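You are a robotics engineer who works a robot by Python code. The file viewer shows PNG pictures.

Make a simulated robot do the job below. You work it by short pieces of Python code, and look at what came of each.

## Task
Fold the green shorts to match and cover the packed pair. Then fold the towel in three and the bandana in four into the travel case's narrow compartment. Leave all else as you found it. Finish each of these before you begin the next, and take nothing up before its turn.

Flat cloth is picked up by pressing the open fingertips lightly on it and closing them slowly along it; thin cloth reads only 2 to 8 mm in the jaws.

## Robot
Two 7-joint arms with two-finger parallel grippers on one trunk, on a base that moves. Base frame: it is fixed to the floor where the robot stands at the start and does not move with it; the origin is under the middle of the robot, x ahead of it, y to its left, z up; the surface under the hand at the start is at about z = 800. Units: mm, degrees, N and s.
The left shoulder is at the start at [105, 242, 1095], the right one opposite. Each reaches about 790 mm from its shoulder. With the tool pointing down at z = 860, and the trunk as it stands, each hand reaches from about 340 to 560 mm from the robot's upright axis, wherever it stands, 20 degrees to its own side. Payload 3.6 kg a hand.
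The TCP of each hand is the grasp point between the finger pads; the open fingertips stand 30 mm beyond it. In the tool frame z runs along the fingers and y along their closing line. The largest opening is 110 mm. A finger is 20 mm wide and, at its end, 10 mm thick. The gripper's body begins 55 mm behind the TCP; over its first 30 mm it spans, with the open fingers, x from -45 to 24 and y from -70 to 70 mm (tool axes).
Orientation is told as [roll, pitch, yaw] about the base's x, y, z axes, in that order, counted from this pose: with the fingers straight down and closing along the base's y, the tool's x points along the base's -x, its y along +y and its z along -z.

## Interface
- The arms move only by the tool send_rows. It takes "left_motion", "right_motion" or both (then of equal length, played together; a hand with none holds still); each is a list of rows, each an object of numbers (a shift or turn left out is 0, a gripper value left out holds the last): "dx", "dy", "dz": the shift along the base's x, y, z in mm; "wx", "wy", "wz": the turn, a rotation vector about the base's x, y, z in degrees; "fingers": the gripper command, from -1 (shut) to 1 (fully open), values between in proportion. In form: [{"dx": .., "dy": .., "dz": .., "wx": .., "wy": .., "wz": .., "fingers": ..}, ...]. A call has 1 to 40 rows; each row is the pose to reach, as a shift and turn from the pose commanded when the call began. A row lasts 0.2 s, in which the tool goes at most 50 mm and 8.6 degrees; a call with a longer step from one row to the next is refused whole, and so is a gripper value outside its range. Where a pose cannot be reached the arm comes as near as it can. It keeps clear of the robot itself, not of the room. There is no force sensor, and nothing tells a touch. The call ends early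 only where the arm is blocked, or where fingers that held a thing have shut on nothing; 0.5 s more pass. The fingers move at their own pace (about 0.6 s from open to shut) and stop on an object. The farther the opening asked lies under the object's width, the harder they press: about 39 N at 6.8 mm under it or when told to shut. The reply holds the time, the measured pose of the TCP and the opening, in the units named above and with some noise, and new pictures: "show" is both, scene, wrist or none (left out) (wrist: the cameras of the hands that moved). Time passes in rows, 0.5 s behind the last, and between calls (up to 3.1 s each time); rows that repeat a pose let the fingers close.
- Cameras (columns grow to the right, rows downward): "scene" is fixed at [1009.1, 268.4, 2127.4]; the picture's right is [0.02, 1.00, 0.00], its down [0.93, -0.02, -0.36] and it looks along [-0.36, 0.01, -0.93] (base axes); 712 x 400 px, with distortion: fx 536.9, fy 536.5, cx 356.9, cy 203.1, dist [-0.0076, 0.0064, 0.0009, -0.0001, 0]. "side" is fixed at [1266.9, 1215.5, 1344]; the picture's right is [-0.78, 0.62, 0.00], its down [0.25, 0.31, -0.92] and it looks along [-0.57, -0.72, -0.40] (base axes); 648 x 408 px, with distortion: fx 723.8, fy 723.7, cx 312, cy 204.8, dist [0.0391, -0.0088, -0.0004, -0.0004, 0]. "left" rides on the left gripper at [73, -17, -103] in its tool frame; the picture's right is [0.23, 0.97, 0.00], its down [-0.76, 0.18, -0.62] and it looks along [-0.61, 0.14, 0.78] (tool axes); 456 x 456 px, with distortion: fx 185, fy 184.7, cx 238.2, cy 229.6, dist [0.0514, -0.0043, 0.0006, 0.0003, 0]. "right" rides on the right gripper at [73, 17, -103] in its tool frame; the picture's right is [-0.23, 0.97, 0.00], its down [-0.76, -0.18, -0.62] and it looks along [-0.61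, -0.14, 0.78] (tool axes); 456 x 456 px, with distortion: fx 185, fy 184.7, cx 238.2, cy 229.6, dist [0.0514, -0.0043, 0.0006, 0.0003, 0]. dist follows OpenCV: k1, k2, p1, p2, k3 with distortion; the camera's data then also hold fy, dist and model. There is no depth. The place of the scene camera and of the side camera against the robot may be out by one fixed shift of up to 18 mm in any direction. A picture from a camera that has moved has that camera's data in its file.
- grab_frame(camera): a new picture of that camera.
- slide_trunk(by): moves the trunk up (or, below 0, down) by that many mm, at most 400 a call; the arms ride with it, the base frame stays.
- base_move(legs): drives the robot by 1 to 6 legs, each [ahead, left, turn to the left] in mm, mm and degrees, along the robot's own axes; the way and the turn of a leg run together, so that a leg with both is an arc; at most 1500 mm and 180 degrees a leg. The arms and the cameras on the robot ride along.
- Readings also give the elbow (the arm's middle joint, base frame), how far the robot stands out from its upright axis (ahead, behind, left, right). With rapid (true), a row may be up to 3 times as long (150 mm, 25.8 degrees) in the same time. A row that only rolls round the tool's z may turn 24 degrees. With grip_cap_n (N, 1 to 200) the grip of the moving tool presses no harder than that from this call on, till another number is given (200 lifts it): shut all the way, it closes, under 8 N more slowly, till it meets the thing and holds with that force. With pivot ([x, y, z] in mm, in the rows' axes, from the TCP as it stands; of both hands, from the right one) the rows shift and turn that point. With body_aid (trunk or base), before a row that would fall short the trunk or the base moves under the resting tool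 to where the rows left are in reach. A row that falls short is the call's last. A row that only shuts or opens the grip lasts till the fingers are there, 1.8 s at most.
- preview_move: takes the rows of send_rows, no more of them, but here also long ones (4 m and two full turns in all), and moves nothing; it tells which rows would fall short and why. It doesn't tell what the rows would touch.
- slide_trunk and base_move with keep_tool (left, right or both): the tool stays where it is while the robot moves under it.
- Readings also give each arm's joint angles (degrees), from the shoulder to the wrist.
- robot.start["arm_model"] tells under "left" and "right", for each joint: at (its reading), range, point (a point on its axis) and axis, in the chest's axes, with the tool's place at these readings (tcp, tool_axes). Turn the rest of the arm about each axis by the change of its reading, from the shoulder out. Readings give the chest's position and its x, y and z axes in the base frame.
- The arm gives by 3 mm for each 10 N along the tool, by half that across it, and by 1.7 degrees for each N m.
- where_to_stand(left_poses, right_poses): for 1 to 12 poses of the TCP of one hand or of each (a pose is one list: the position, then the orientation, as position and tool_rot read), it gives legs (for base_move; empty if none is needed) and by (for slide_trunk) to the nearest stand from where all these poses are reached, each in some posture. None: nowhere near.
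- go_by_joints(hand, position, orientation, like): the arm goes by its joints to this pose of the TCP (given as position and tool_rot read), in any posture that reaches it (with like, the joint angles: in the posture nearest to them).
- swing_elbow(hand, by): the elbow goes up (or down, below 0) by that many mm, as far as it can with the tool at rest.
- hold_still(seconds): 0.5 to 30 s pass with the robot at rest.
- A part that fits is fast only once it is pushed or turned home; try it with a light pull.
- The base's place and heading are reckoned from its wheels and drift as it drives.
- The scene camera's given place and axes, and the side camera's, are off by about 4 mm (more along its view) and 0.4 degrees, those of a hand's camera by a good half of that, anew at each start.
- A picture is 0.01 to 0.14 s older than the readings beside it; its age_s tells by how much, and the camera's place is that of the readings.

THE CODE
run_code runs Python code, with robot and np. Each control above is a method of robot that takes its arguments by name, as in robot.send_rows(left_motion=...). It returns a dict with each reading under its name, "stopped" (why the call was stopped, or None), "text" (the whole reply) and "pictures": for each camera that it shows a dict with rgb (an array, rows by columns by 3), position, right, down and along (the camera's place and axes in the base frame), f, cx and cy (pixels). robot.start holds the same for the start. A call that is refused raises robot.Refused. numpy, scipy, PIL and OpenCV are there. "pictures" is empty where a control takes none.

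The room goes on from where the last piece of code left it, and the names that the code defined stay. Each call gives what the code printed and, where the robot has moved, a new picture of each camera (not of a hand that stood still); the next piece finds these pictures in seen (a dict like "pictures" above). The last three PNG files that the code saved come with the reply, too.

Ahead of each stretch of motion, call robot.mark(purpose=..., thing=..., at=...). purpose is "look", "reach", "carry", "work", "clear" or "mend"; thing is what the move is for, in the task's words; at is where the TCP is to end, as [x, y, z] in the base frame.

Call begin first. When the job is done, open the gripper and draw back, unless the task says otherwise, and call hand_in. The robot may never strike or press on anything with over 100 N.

Request:
begin()

```text
The code runs in /workdir/runs/start0.
clock: 0.0
left_position: [471.5, 291.6, 969.1]
left_tool_rot: [0.0, 0.3, 0.1]
left_width: 110.1
left_joint angles: [106.2, 61.3, -80.8, 114.1, 139.6, -124.5, 97.1]
left_elbow: [280.1, 502.0, 1106.9]
right_position: [445.6, -62.2, 980.8]
right_tool_rot: [-0.4, -0.3, 0.1]
right_width: 110.1
right_joint angles: [124.8, 24.1, -99.4, 110.2, -103.4, 100.4, -127.7]
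right_elbow: [383.1, -343.0, 1197.0]
trunk travel left (down, up): [-212.0, 551.0]
robot x, y, heading: [-2.6, 0.2, 0.0]
stands out: [530.0, 270.0, 570.0, 400.0]
chest position: [86.0, 0.1, 1099.0]
chest axes: [[0.9714, 0.0, -0.2376], [0.0, 1.0, -0.0001], [0.2376, 0.0001, 0.9714]]
at 0 s; pictures: scene, right, left, side
```

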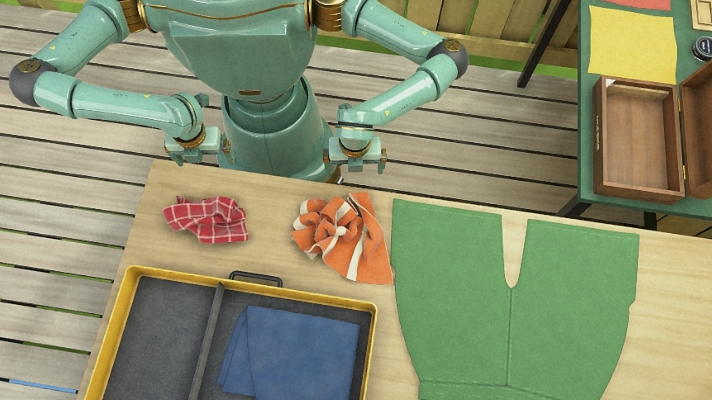

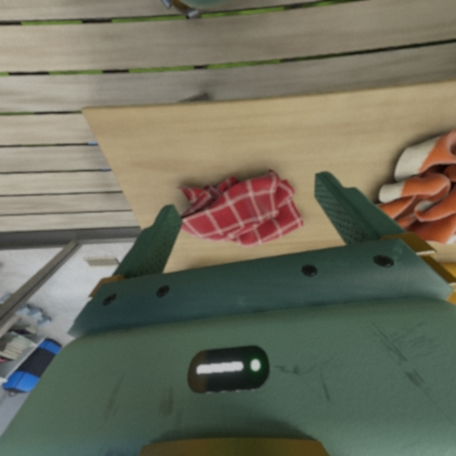

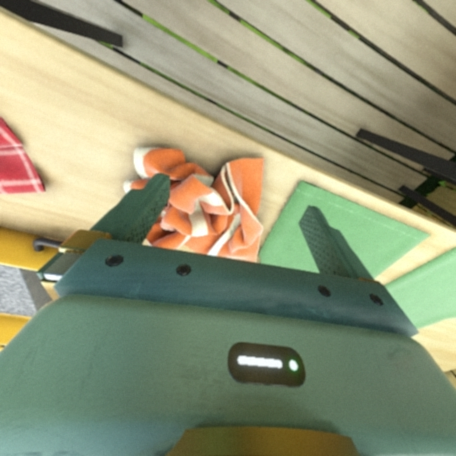

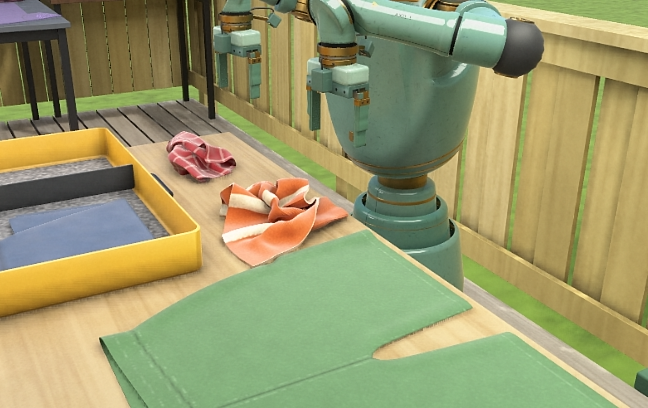

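```python
import cv2, numpy as np
from PIL import Image
print(robot.start.keys())
P=robot.start['pictures']
for k,v in P.items():
    print(k,{a:(b if a!='rgb' else b.shape) for a,b in v.items()})
def save(img,name,s=2,crop=None):
    if crop: img=img[crop[1]:crop[3],crop[0]:crop[2]]
    Image.fromarray(cv2.resize(img,None,fx=s,fy=s,interpolation=cv2.INTER_CUBIC)).save(name)
save(P['scene']['rgb'],'scene.png',2.5)
save(P['side']['rgb'],'side.png',2.5)
print(robot.start['arm_model'])
print([m for m in dir(robot) if not m.startswith('_')])
```

```text
dict_keys(['stopped', 'text', 'clock', 'left_position', 'left_tool_rot', 'left_width', 'left_joint angles', 'left_elbow', 'right_position', 'right_tool_rot', 'right_width', 'right_joint angles', 'right_elbow', 'trunk travel left (down, up)', 'robot x, y, heading', 'stands out', 'chest position', 'chest axes', 'pictures', 'arm_model'])
scene {'position': array([1009.1,  268.4, 2127.4]), 'right': array([0.0209, 0.9998, 0.    ]), 'down': array([ 0.9321, -0.0194, -0.3618]), 'along': array([-0.3617,  0.0075, -0.9323]), 'f': 536.9, 'cx': 356.9, 'cy': 203.1, 'fy': 536.5, 'dist': array([-0.0076,  0.0064,  0.0009, -0.0001,  0.    ]), 'model': 'radial', 'age_s': 0.05, 'rgb': (400, 712, 3)}
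right {'position': array([ 371.4,  -44.9, 1082.6]), 'right': array([ 0.2259,  0.9742, -0.0046]), 'down': array([ 0.7579, -0.1728,  0.6291]), 'along': array([ 0.612 , -0.1455, -0.7773]), 'f': 185.0, 'cx': 238.2, 'cy': 229.6, 'fy': 184.7, 'dist': array([ 0.0514, -0.0043,  0.0006,  0.0003,  0.    ]), 'model': 'radial', 'age_s': 0.028, 'rgb': (456, 456, 3)}
left {'position': array([ 399.5,  274.8, 1072.4]), 'right': array([-0.2285,  0.9735,  0.0015]), 'down': array([0.764 , 0.1785, 0.62  ]), 'along': array([ 0.6033,  0.1428, -0.7846]), 'f': 185.0, 'cx': 238.2, 'cy': 229.6, 'fy': 184.7, 'dist': array([ 0.0514, -0.0043,  0.0006,  0.0003,  0.    ]), 'model': 'radial', 'age_s': 0.036, 'rgb': (456, 456, 3)}
side {'position': array([1266.9, 1215.5, 1344. ]), 'right': array([-0.7813,  0.6241,  0.    ]), 'down': array([ 0.2471,  0.3094, -0.9182]), 'along': array([-0.5731, -0.7175, -0.396 ]), 'f': 723.8, 'cx': 312.0, 'cy': 204.8, 'fy': 723.7, 'dist': array([ 0.0391, -0.0088, -0.0004, -0.0004,  0.    ]), 'model': 'radial', 'age_s': 0.026, 'rgb': (408, 648, 3)}
{'left': {'at': [106.23, 61.28, -80.79, 114.06, 139.6, -124.52, 97.12], 'range': [[-66.0, 170.0], [-23.0, 147.0], [-147.0, 147.0], [2.0, 144.0], [-164.0, 164.0], [-164.0, 164.0], [-172.0, 172.0]], 'point': [[19.2, 173.6, 0.2], [19.2, 241.6, 0.2], [62.4, 323.7, 12.8], [186.1, 501.4, 53.7], [256.5, 446.2, 90.3], [360.3, 291.4, 150.4], [373.1, 291.4, 96.9]], 'axis': [[0.0, -1.0, -0.0001], [-0.2801, -0.0001, 0.96], [-0.4612, -0.877, -0.1347], [0.4112, -0.0768, -0.9083], [-0.5299, 0.7907, -0.3067], [-0.9525, 0.1052, 0.2859], [-0.2333, -0.0002, 0.9724]], 'slides': [False, False, False, False, False, False, False], 'tcp': [404.6, 291.4, -34.4], 'tool_axes': [[-0.9724, -0.0024, -0.2333], [-0.0024, 1.0, -0.0003], [0.2333, 0.0002, -0.9724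]]}, 'right': {'at': [124.81, 24.1, -99.43, 110.16, -103.43, 100.4, -127.7], 'range': [[-66.0, 170.0], [-23.0, 147.0], [-147.0, 147.0], [2.0, 144.0], [-164.0, 164.0], [-164.0, 164.0], [-172.0, 172.0]], 'point': [[19.3, -173.8, 0.1], [19.3, -241.8, 0.1], [89.4, -280.0, 48.9], [265.4, -343.0, 165.6], [303.0, -254.2, 172.6], [330.5, -61.1, 155.0], [343.8, -61.5, 101.6]], 'axis': [[0.0, -1.0, -0.0001], [0.5713, 0.0001, -0.8207], [0.7492, -0.4083, 0.5215], [-0.5087, 0.1494, 0.8479], [0.1399, 0.9861, -0.0898], [-0.5432, 0.5246, -0.6555], [0.2434, -0.0065, -0.9699]], 'slides': [False, False, False, False, False, False, False], 'tcp': [376.7, -62.3, -29.3], 'tool_axes': [[-0.9699, -0.0024, -0.2434], [-0.0008, 1.0, -0.0069], [0.2434, -0.0065, -0.9699]]}}
['Refused', 'start']
at 0 s; pictures: scene.png, side.png
```

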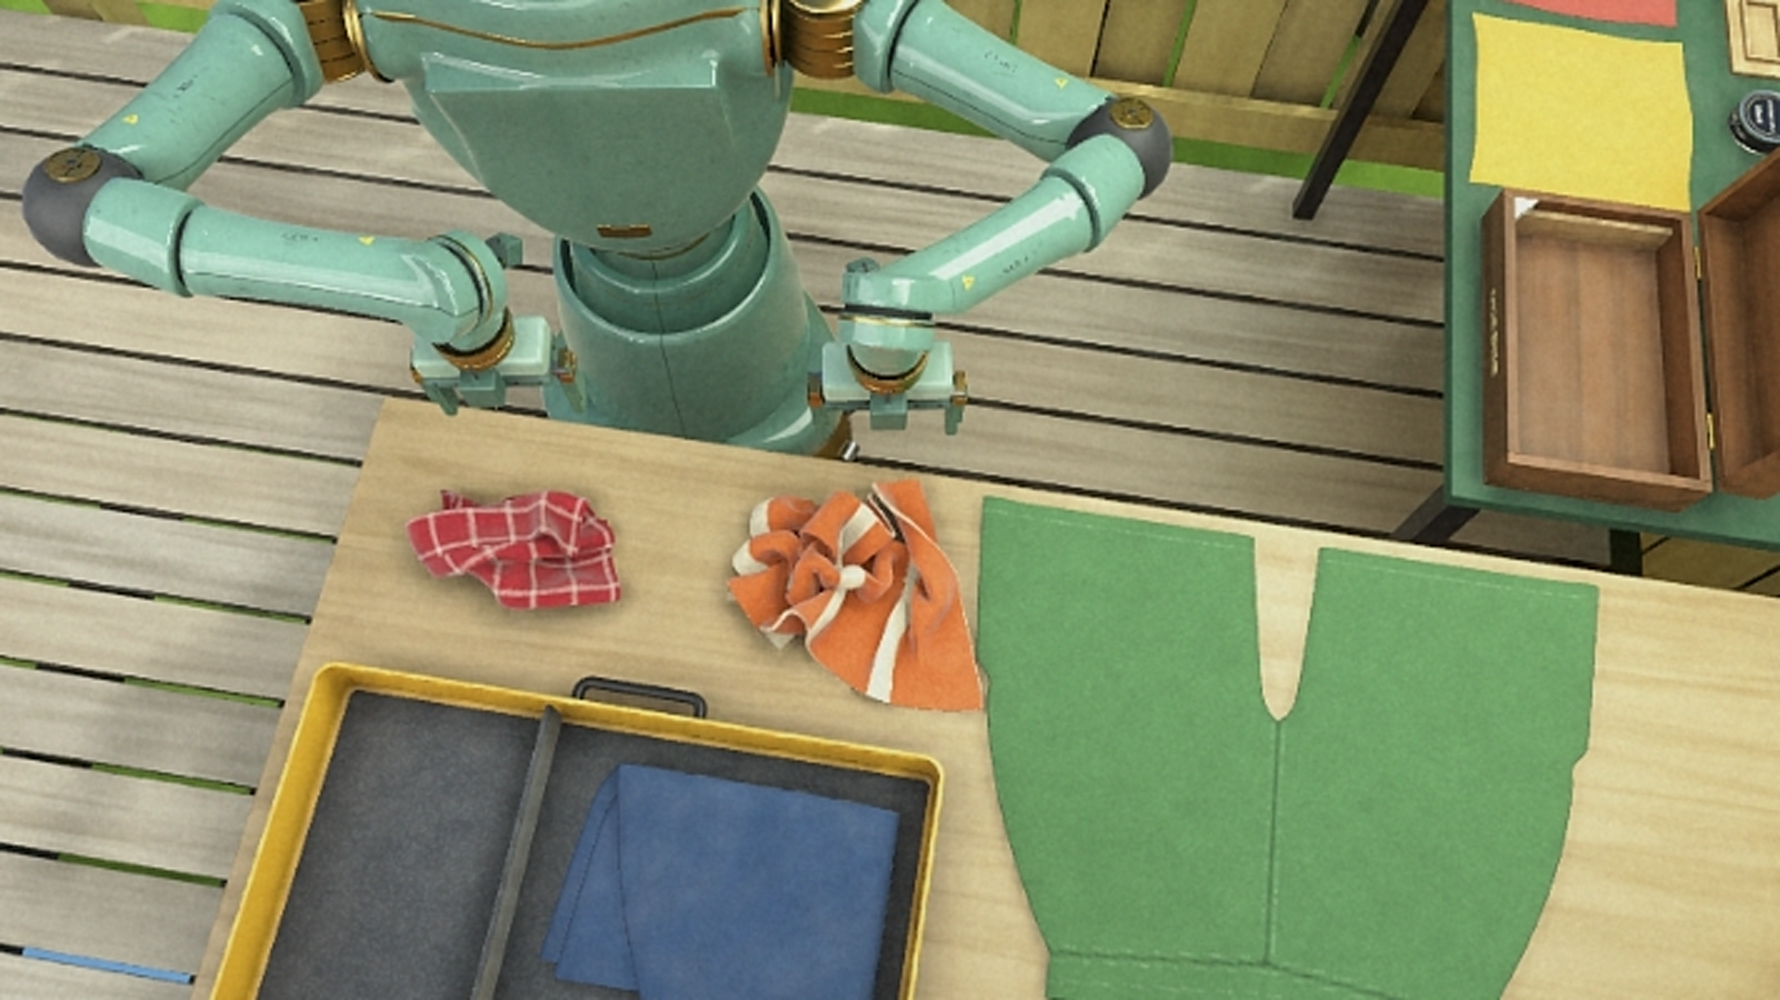

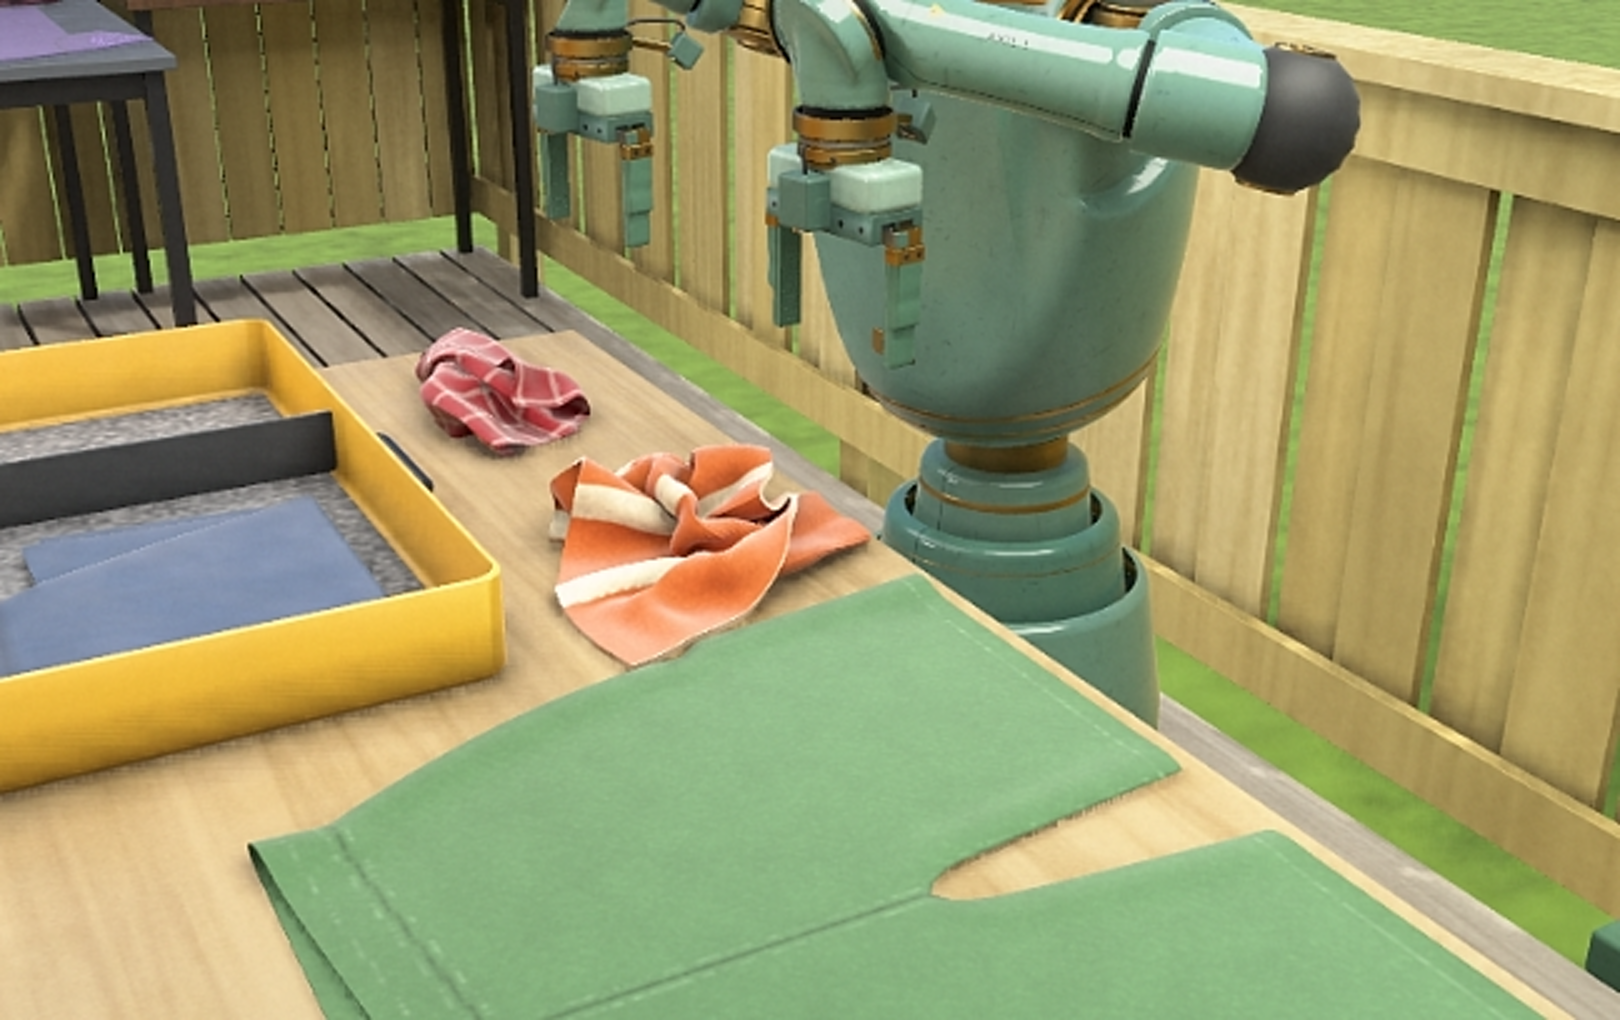

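```python
def KD(c):
    return np.array([[c['f'],0,c['cx']],[0,c.get('fy',c['f']),c['cy']],[0,0,1.]]),np.array(c['dist'],float)
def Rc(c): return np.array([c['right'],c['down'],c['along']],float)
def proj(c,X):
    X=np.asarray(X,float).reshape(-1,3)
    Xc=(X-c['position'])@Rc(c).T
    K,D=KD(c)
    x=Xc[:,0]/Xc[:,2];y=Xc[:,1]/Xc[:,2];r2=x*x+y*y
    rad=1+D[0]*r2+D[1]*r2*r2+D[4]*r2**3
    xd=x*rad+2*D[2]*x*y+D[3]*(r2+2*x*x);yd=y*rad+D[2]*(r2+2*y*y)+2*D[3]*x*y
    uv=np.stack([K[0,0]*xd+K[0,2],K[1,1]*yd+K[1,2]],1)
    uv[(Xc[:,2]<1)|(r2>5)]=-1e4
    return uv
def ray(c,uv):
    K,D=KD(c)
    p=cv2.undistortPointsIter(np.array(uv,float).reshape(-1,1,2),K,D,None,None,(3,100,1e-9)).reshape(-1,2)
    d=np.c_[p,np.ones(len(p))]@Rc(c)
    return d/np.linalg.norm(d,axis=1,keepdims=True)
def hit(c,uv,z=800):
    d=ray(c,uv);t=(z-c['position'][2])/d[:,2]
    return c['position']+d*t[:,None]
def tri(obs):
    A=np.zeros((3,3));b=np.zeros(3);ds=[]
    for c,uv in obs:
        d=ray(c,uv)[0];M=np.eye(3)-np.outer(d,d);A+=M;b+=M@c['position'];ds.append((M,c['position']))
    X=np.linalg.solve(A,b)
    return X.round(1),[round(float(np.linalg.norm(M@(X-p))),1) for M,p in ds]
def topdown(c,z=800,xr=(350,1150),yr=(-300,1200),s=1.0,grid=True):
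    # rows: x growing down ; cols: y growing right
    xs=np.arange(xr[0],xr[1],1/s);ys=np.arange(yr[0],yr[1],1/s)
    Y,X=np.meshgrid(ys,xs)
    uv=proj(c,np.stack([X.ravel(),Y.ravel(),np.full(X.size,z)],1)).astype(np.float32)
    im=cv2.remap(c['rgb'],uv[:,0].reshape(X.shape),uv[:,1].reshape(X.shape),cv2.INTER_CUBIC)
    im=np.ascontiguousarray(im)
    if grid:
        ov=im.copy()
        for x in range(int(np.ceil(xr[0]/50)*50),xr[1],50):
            r=int((x-xr[0])*s);cv2.line(ov,(0,r),(im.shape[1],r),(255,255,255) if x%100 else (0,0,0),1)
        for y in range(int(np.ceil(yr[0]/50)*50),yr[1],50):
            q=int((y-yr[0])*s);cv2.line(ov,(q,0),(q,im.shape[0]),(255,255,255) if y%100 else (0,0,0),1)
        im=cv2.addWeighted(ov,0.3,im,0.7,0)
        for x in range(int(np.ceil(xr[0]/100)*100),xr[1],100):
            cv2.putText(im,str(x),(2,int((x-xr[0])*s)-2),0,0.5,(255,0,255),1)
        for y in range(int(np.ceil(yr[0]/100)*100),yr[1],100):
            cv2.putText(im,str(y),(int((y-yr[0])*s)+2,14),0,0.5,(255,0,255),1)
    return im
S0=P['scene'];D0=P['side']
def u(x,y,s=2.5): return ((x+.5)/s-.5,(y+.5)/s-.5)
pairs={'hemR_out':((984,497),(920,574)),'hemR_in':((1255,537),(1181,769)),'hemL_in':((1321,547),(1272,830)),'crotch':((1278,721),(931,890)),'towelc':((981,710),(633,667)),'tablec':((386,397),(574,331)),'towelc2':((919,481),(870,539)),'blue1':((620,765),(313,499)),'caseNL_top':((940,762),(498,566)),'caseNR_top':((322,665),(265,321)),'div':((553,707),(331,412))}
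for k,(a,b) in pairs.items():
    print(k,tri([(S0,u(*a)),(D0,u(*b))]),hit(S0,u(*a)).round(1),hit(D0,u(*b)).round(1))
Image.fromarray(topdown(S0,s=1.2)).save('td_scene.png')
Image.fromarray(topdown(D0,s=1.2)).save('td_side.png')
```

```text
hemR_out (array([479.3, 378.6, 801.5]), [4.7, 4.7]) [[483.  376.2 800. ]] [[471.  376.1 800. ]]
hemR_in (array([532.9, 660.4, 799.7]), [1.3, 1.3]) [[534.2 659.4 800. ]] [[531.6 660.9 800. ]]
hemL_in (array([543.7, 730.1, 798.4]), [2.9, 2.9]) [[546.7 727.4 800. ]] [[542.2 732.  800. ]]
crotch (array([728.3, 660. , 802. ]), [2.4, 2.4]) [[730.1 659.2 800. ]] [[723.6 658.3 800. ]]
towelc (array([710. , 364.1, 800. ]), [2.9, 2.9]) [[712.7 362.8 800. ]] [[706.8 364.3 800. ]]
tablec (array([ 343.5, -277.4,  790.4]), [2.7, 2.7]) [[ 351.  -274.4  800. ]] [[ 356.2 -252.1  800. ]]
towelc2 (array([461.1, 308.6, 799.8]), [2.0, 2.0]) [[463.1 307.5 800. ]] [[458.8 308.8 800. ]]
blue1 (array([758.5,   7.2, 810.4]), [3.9, 3.9]) [[760.3   3.9 800. ]] [[744.5 -15.9 800. ]]
caseNL_top (array([775.2, 318.1, 873. ]), [2.4, 2.4]) [[763.9 319.9 800. ]] [[696.  179.2 800. ]]
caseNR_top (array([ 664.9, -275.7,  863.1]), [4.5, 4.5]) [[ 652.4 -304.3  800. ]] [[ 580.5 -471.2  800. ]]
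div (array([709.8, -52.3, 852.2]), [3.1, 3.1]) [[700.6 -66.5 800. ]] [[ 647.  -186.7  800. ]]
at 0 s; pictures: td_scene.png, td_side.png
```

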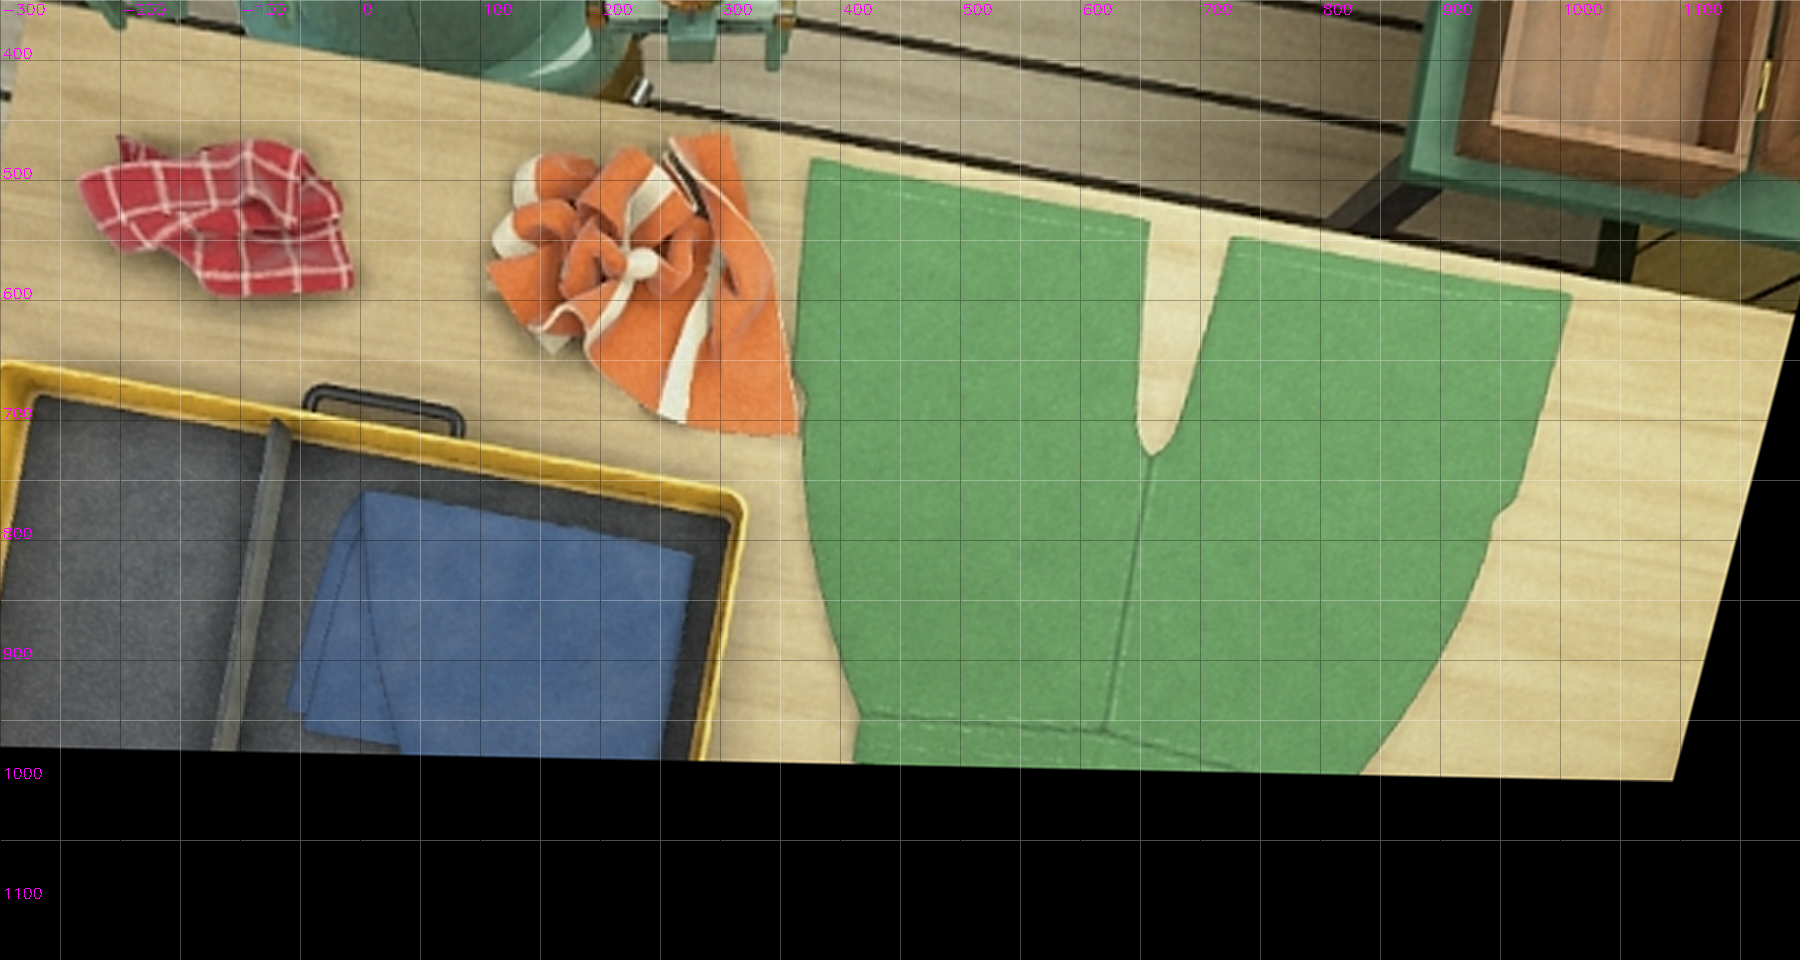

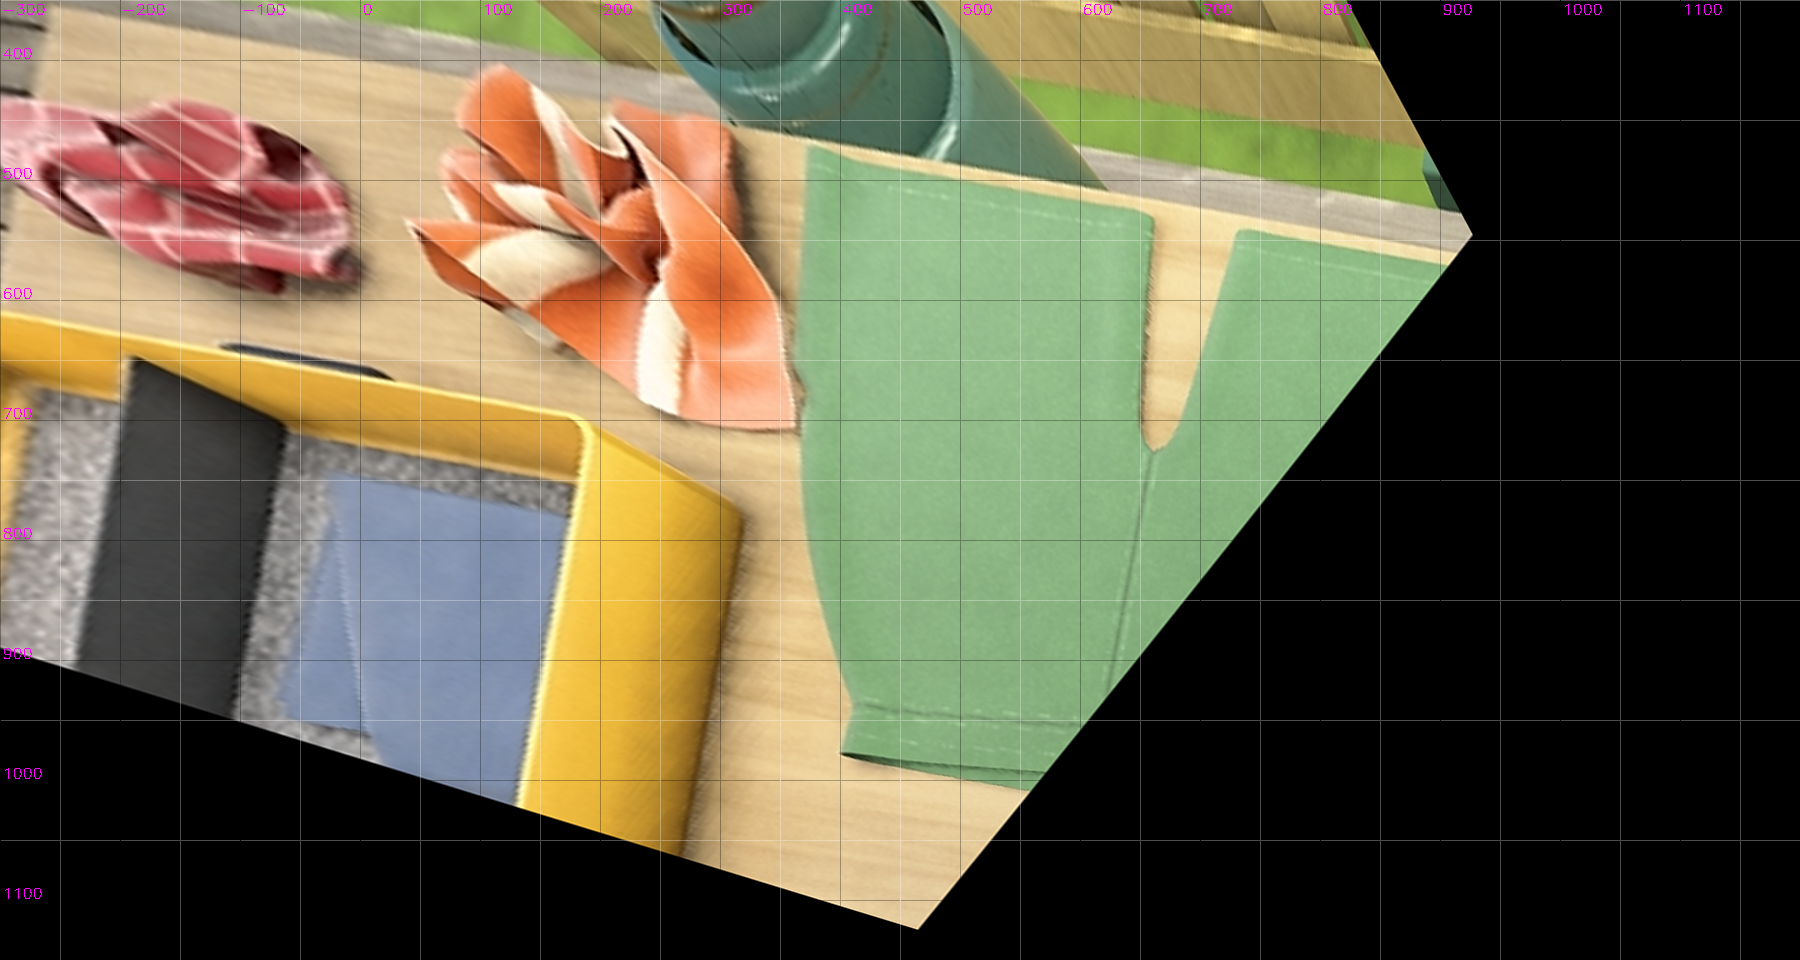

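```python
TH=np.radians(-10.05)
A_=np.array([np.cos(TH),np.sin(TH),0]);L_=np.array([-np.sin(TH),np.cos(TH),0]);Z_=np.array([0,0,1.])
RT=np.stack([A_,L_,Z_],1)
def T2B(p): return np.asarray(p,float)@RT.T
def B2T(p): return np.asarray(p,float)@RT
def tdT(c,z=800,ar=(350,1100),lr=(-300,1250),s=1.0,grid=True):
    xs=np.arange(ar[0],ar[1],1/s);ys=np.arange(lr[0],lr[1],1/s)
    Y,X=np.meshgrid(ys,xs)
    uv=proj(c,T2B(np.stack([X.ravel(),Y.ravel(),np.full(X.size,z)],1))).astype(np.float32)
    im=np.ascontiguousarray(cv2.remap(c['rgb'],uv[:,0].reshape(X.shape),uv[:,1].reshape(X.shape),cv2.INTER_CUBIC))
    if grid:
        ov=im.copy()
        for x in range(int(np.ceil(ar[0]/50)*50),ar[1],50):
            r=int((x-ar[0])*s);cv2.line(ov,(0,r),(im.shape[1],r),(255,255,255) if x%100 else (0,0,0),1)
        for y in range(int(np.ceil(lr[0]/50)*50),lr[1],50):
            q=int((y-lr[0])*s);cv2.line(ov,(q,0),(q,im.shape[0]),(255,255,255) if y%100 else (0,0,0),1)
        im=cv2.addWeighted(ov,0.3,im,0.7,0)
        for x in range(int(np.ceil(ar[0]/100)*100),ar[1],100):
            cv2.putText(im,str(x),(2,int((x-ar[0])*s)-2),0,0.5,(255,0,255),1)
        for y in range(int(np.ceil(lr[0]/100)*100),lr[1],100):
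            cv2.putText(im,str(y),(int((y-lr[0])*s)+2,14),0,0.5,(255,0,255),1)
    return im
def avg(cam,n=6):
    fr=[robot.grab_frame(camera=cam) for i in range(n)]
    ps=[f['pictures'][cam] for f in fr]
    c=dict(ps[-1]);c['rgb']=np.mean([p['rgb'].astype(float) for p in ps],0).round().astype(np.uint8)
    return c
S0=avg('scene');D0=avg('side')
Image.fromarray(tdT(S0,s=1.1,ar=(-100,1100),lr=(-300,1400))).save('a.png')
im=tdT(S0,z=810,ar=(680,1050),lr=(-200,500),s=2.5,grid=False)
im=np.clip((im.astype(float)-40)*2,0,255).astype(np.uint8)
Image.fromarray(im).save('b.png')
save(D0['rgb'],'c.png',6,(0,170,220,300))
r=robot.preview_move(left_motion=[dict(dx=100,dz=-139),dict(dx=150,dz=-139),dict(dx=200,dz=-139),dict(dx=250,dz=-139),dict(dx=300,dz=-139)])
print(r['text'])
```

```text
left hand would fall short: row 4, 5 (row 4: the arm is stretched; short by 21.0 mm and 0.0 degrees; the last pose is in reach with the trunk moved by -200.0 mm; with body_aid the robot looks for a place from which the rows are in reach)
at 0 s; pictures: scene, side, a.png, b.png, c.png
```

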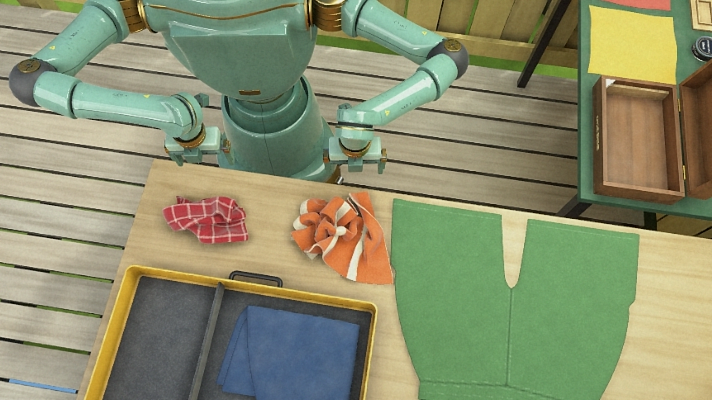

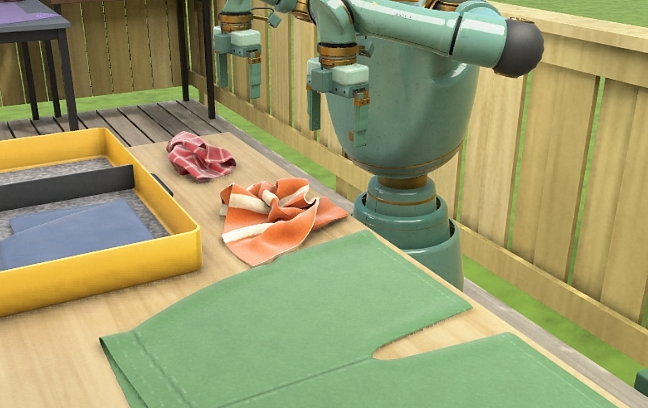

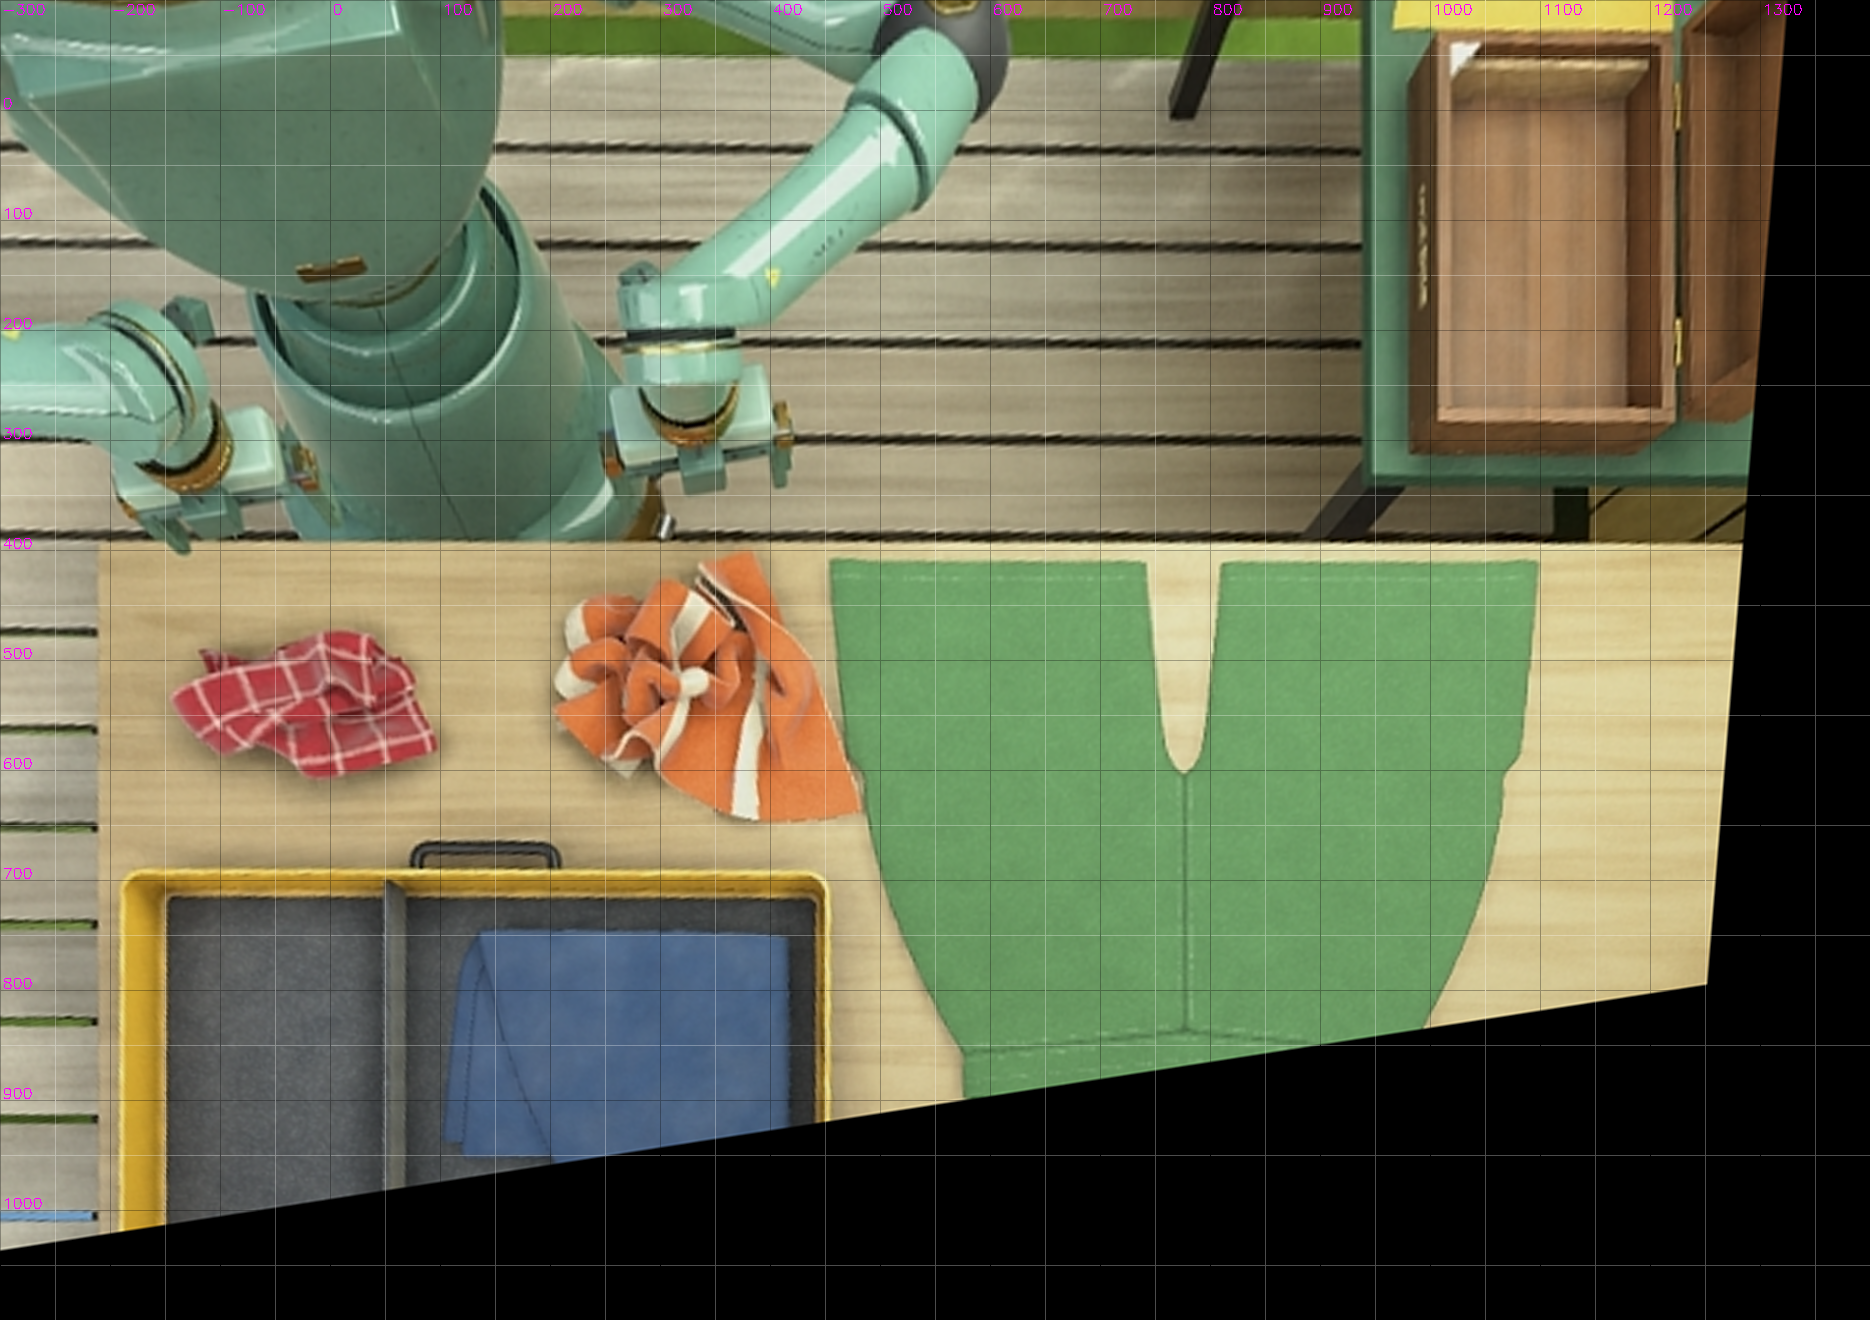

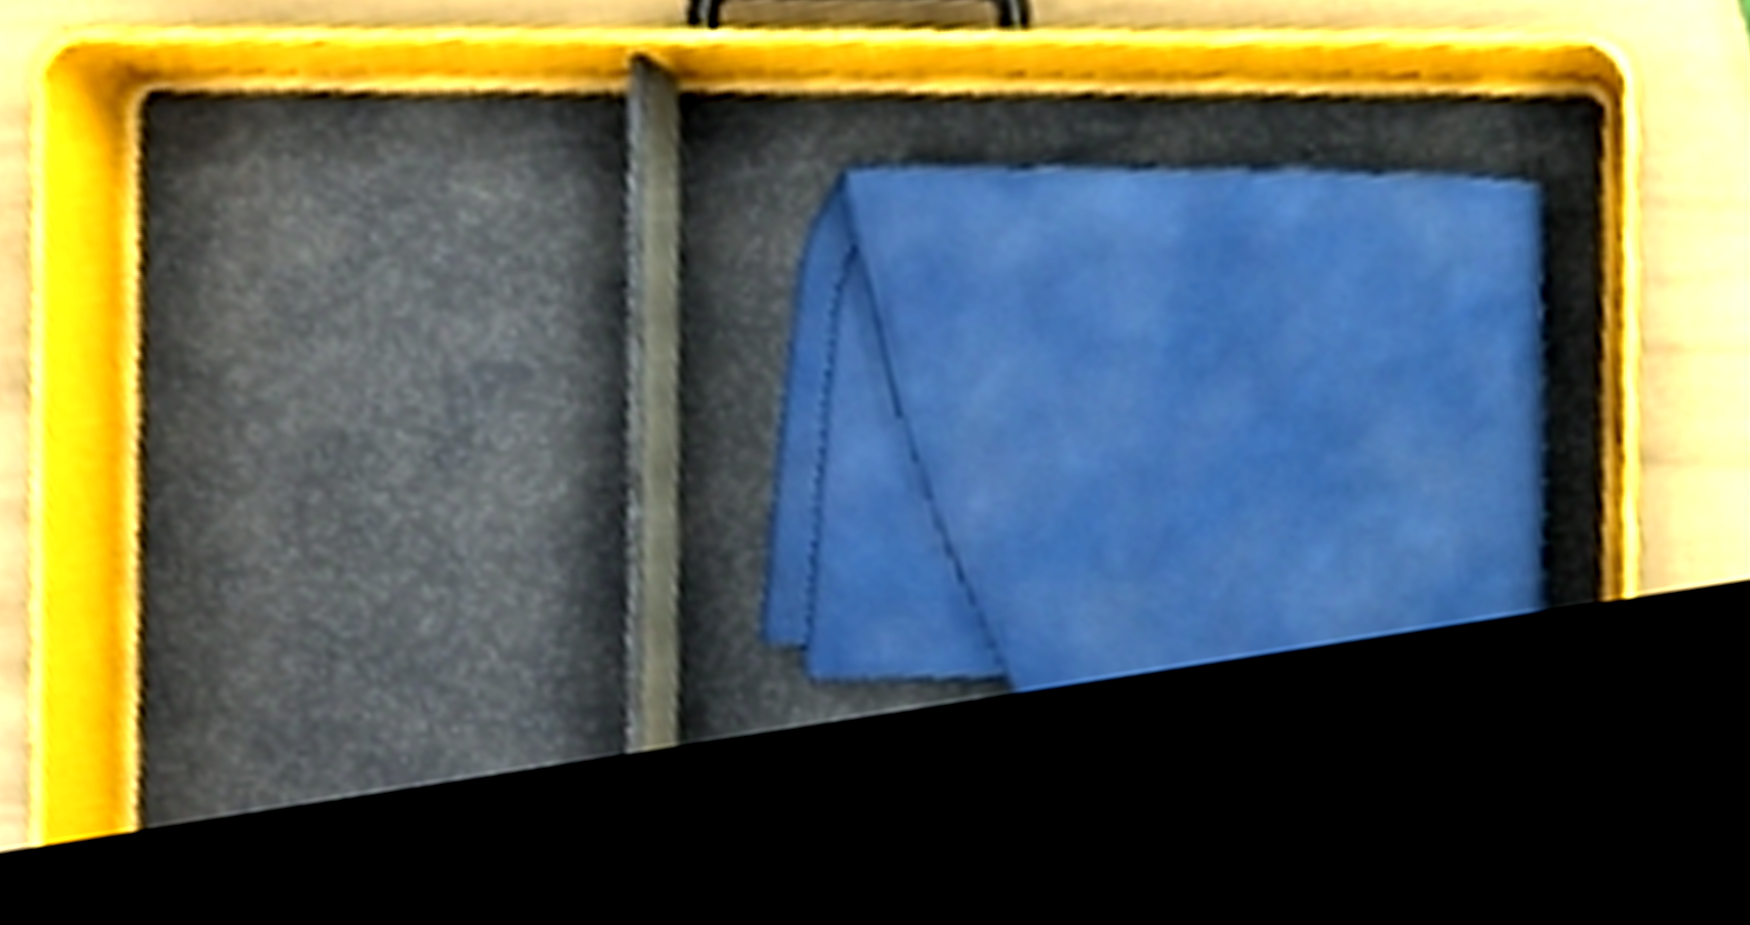

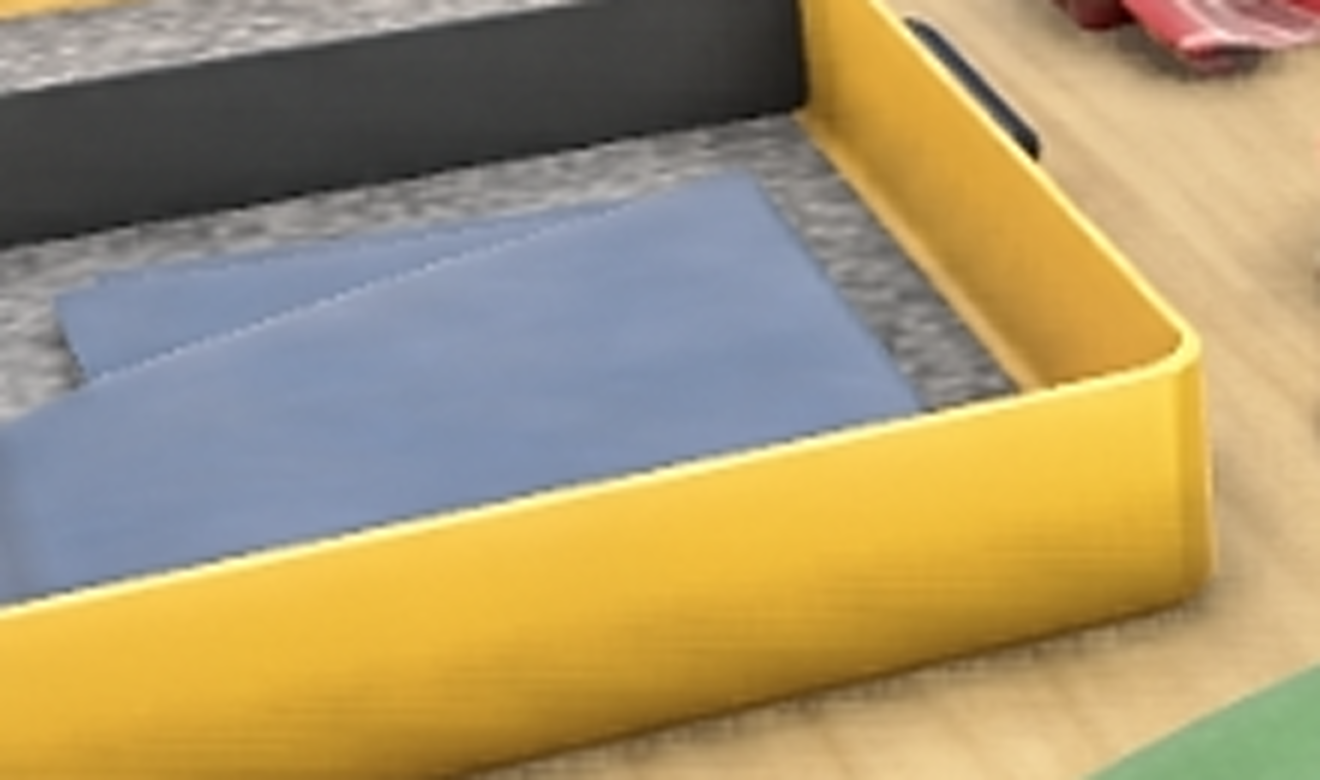

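```python
L0=avg('left');R0=avg('right')
a=tdT(L0,z=0,ar=(-600,900),lr=(-700,1600),s=0.6);b=tdT(R0,z=0,ar=(-600,900),lr=(-700,1600),s=0.6);c=tdT(S0,z=0,ar=(-900,600),lr=(-700,1600),s=0.6)
Image.fromarray(a).save('a.png');Image.fromarray(b).save('b.png');Image.fromarray(c).save('c.png')
for dx in (220,235,250,275,300,350,400,450,500):
    r=robot.preview_move(left_motion=[dict(dx=dx,dy=-50,dz=-139)])
    print(471.5+dx,r['text'][:260])
print(r.keys())
for x in (700,800,900):
    r=robot.where_to_stand(left_poses=[[x,240,830,0,0,0]])
    print(r['text'])
```

```text
691.5 every row is in reach
706.5 left hand would fall short: row 1 (row 1: the arm is stretched; short by 4.0 mm and 0.0 degrees; the last pose is in reach with the trunk moved by -100.0 mm; with body_aid the robot looks for a place from which the rows are in reach)
721.5 left hand would fall short: row 1 (row 1: the arm is stretched; short by 20.0 mm and 0.0 degrees; the last pose is in reach with the trunk moved by -150.0 mm; with body_aid the robot looks for a place from which the rows are in reach)
746.5 left hand would fall short: row 1 (row 1: the arm is stretched; short by 47.0 mm and 0.0 degrees; the last pose is in reach with the trunk moved by -100.0 mm; with body_aid the robot looks for a place from which the rows are in reach)
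771.5 left hand would fall short: row 1 (row 1: the arm is stretched; short by 73.0 mm and 0.0 degrees; the last pose is in reach with the trunk moved by -150.0 mm; with body_aid the robot looks for a place from which the rows are in reach)
821.5 left hand would fall short: row 1 (row 1: the arm is stretched; short by 125.0 mm and 0.0 degrees; no clear posture reaches the last pose from here; it does with the base 100.0 mm ahead and 0.0 to the left and the trunk moved by -150.0; with body_aid the robot
871.5 left hand would fall short: row 1 (row 1: the arm is stretched; short by 176.0 mm and 0.0 degrees; no clear posture reaches the last pose from here; it does with the base 200.0 mm ahead and 0.0 to the left and the trunk moved by -150.0; with body_aid the robot
921.5 left hand would fall short: row 1 (row 1: the arm is stretched; short by 226.0 mm and 0.0 degrees; no clear posture reaches the last pose from here; it does with the base 200.0 mm ahead and 0.0 to the left and the trunk moved by -150.0; with body_aid the robot
971.5 left hand would fall short: row 1 (row 1: the arm is stretched; short by 277.0 mm and 0.0 degrees; no clear posture reaches the last pose from here; it does with the base 300.0 mm ahead and 0.0 to the left and the trunk moved by -150.0; with body_aid the robot
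dict_keys(['stopped', 'text', 'left hand would fall short', 'pictures'])
legs: [[75.0, 0.0, 0.0]]
by: -100.0
legs: [[225.0, 75.0, 0.0]]
by: 0.0
legs: [[225.0, 75.0, 0.0], [0.0, 0.0, -30.0]]
by: 0.0
at 0 s; pictures: scene, side, a.png, b.png, c.png
```

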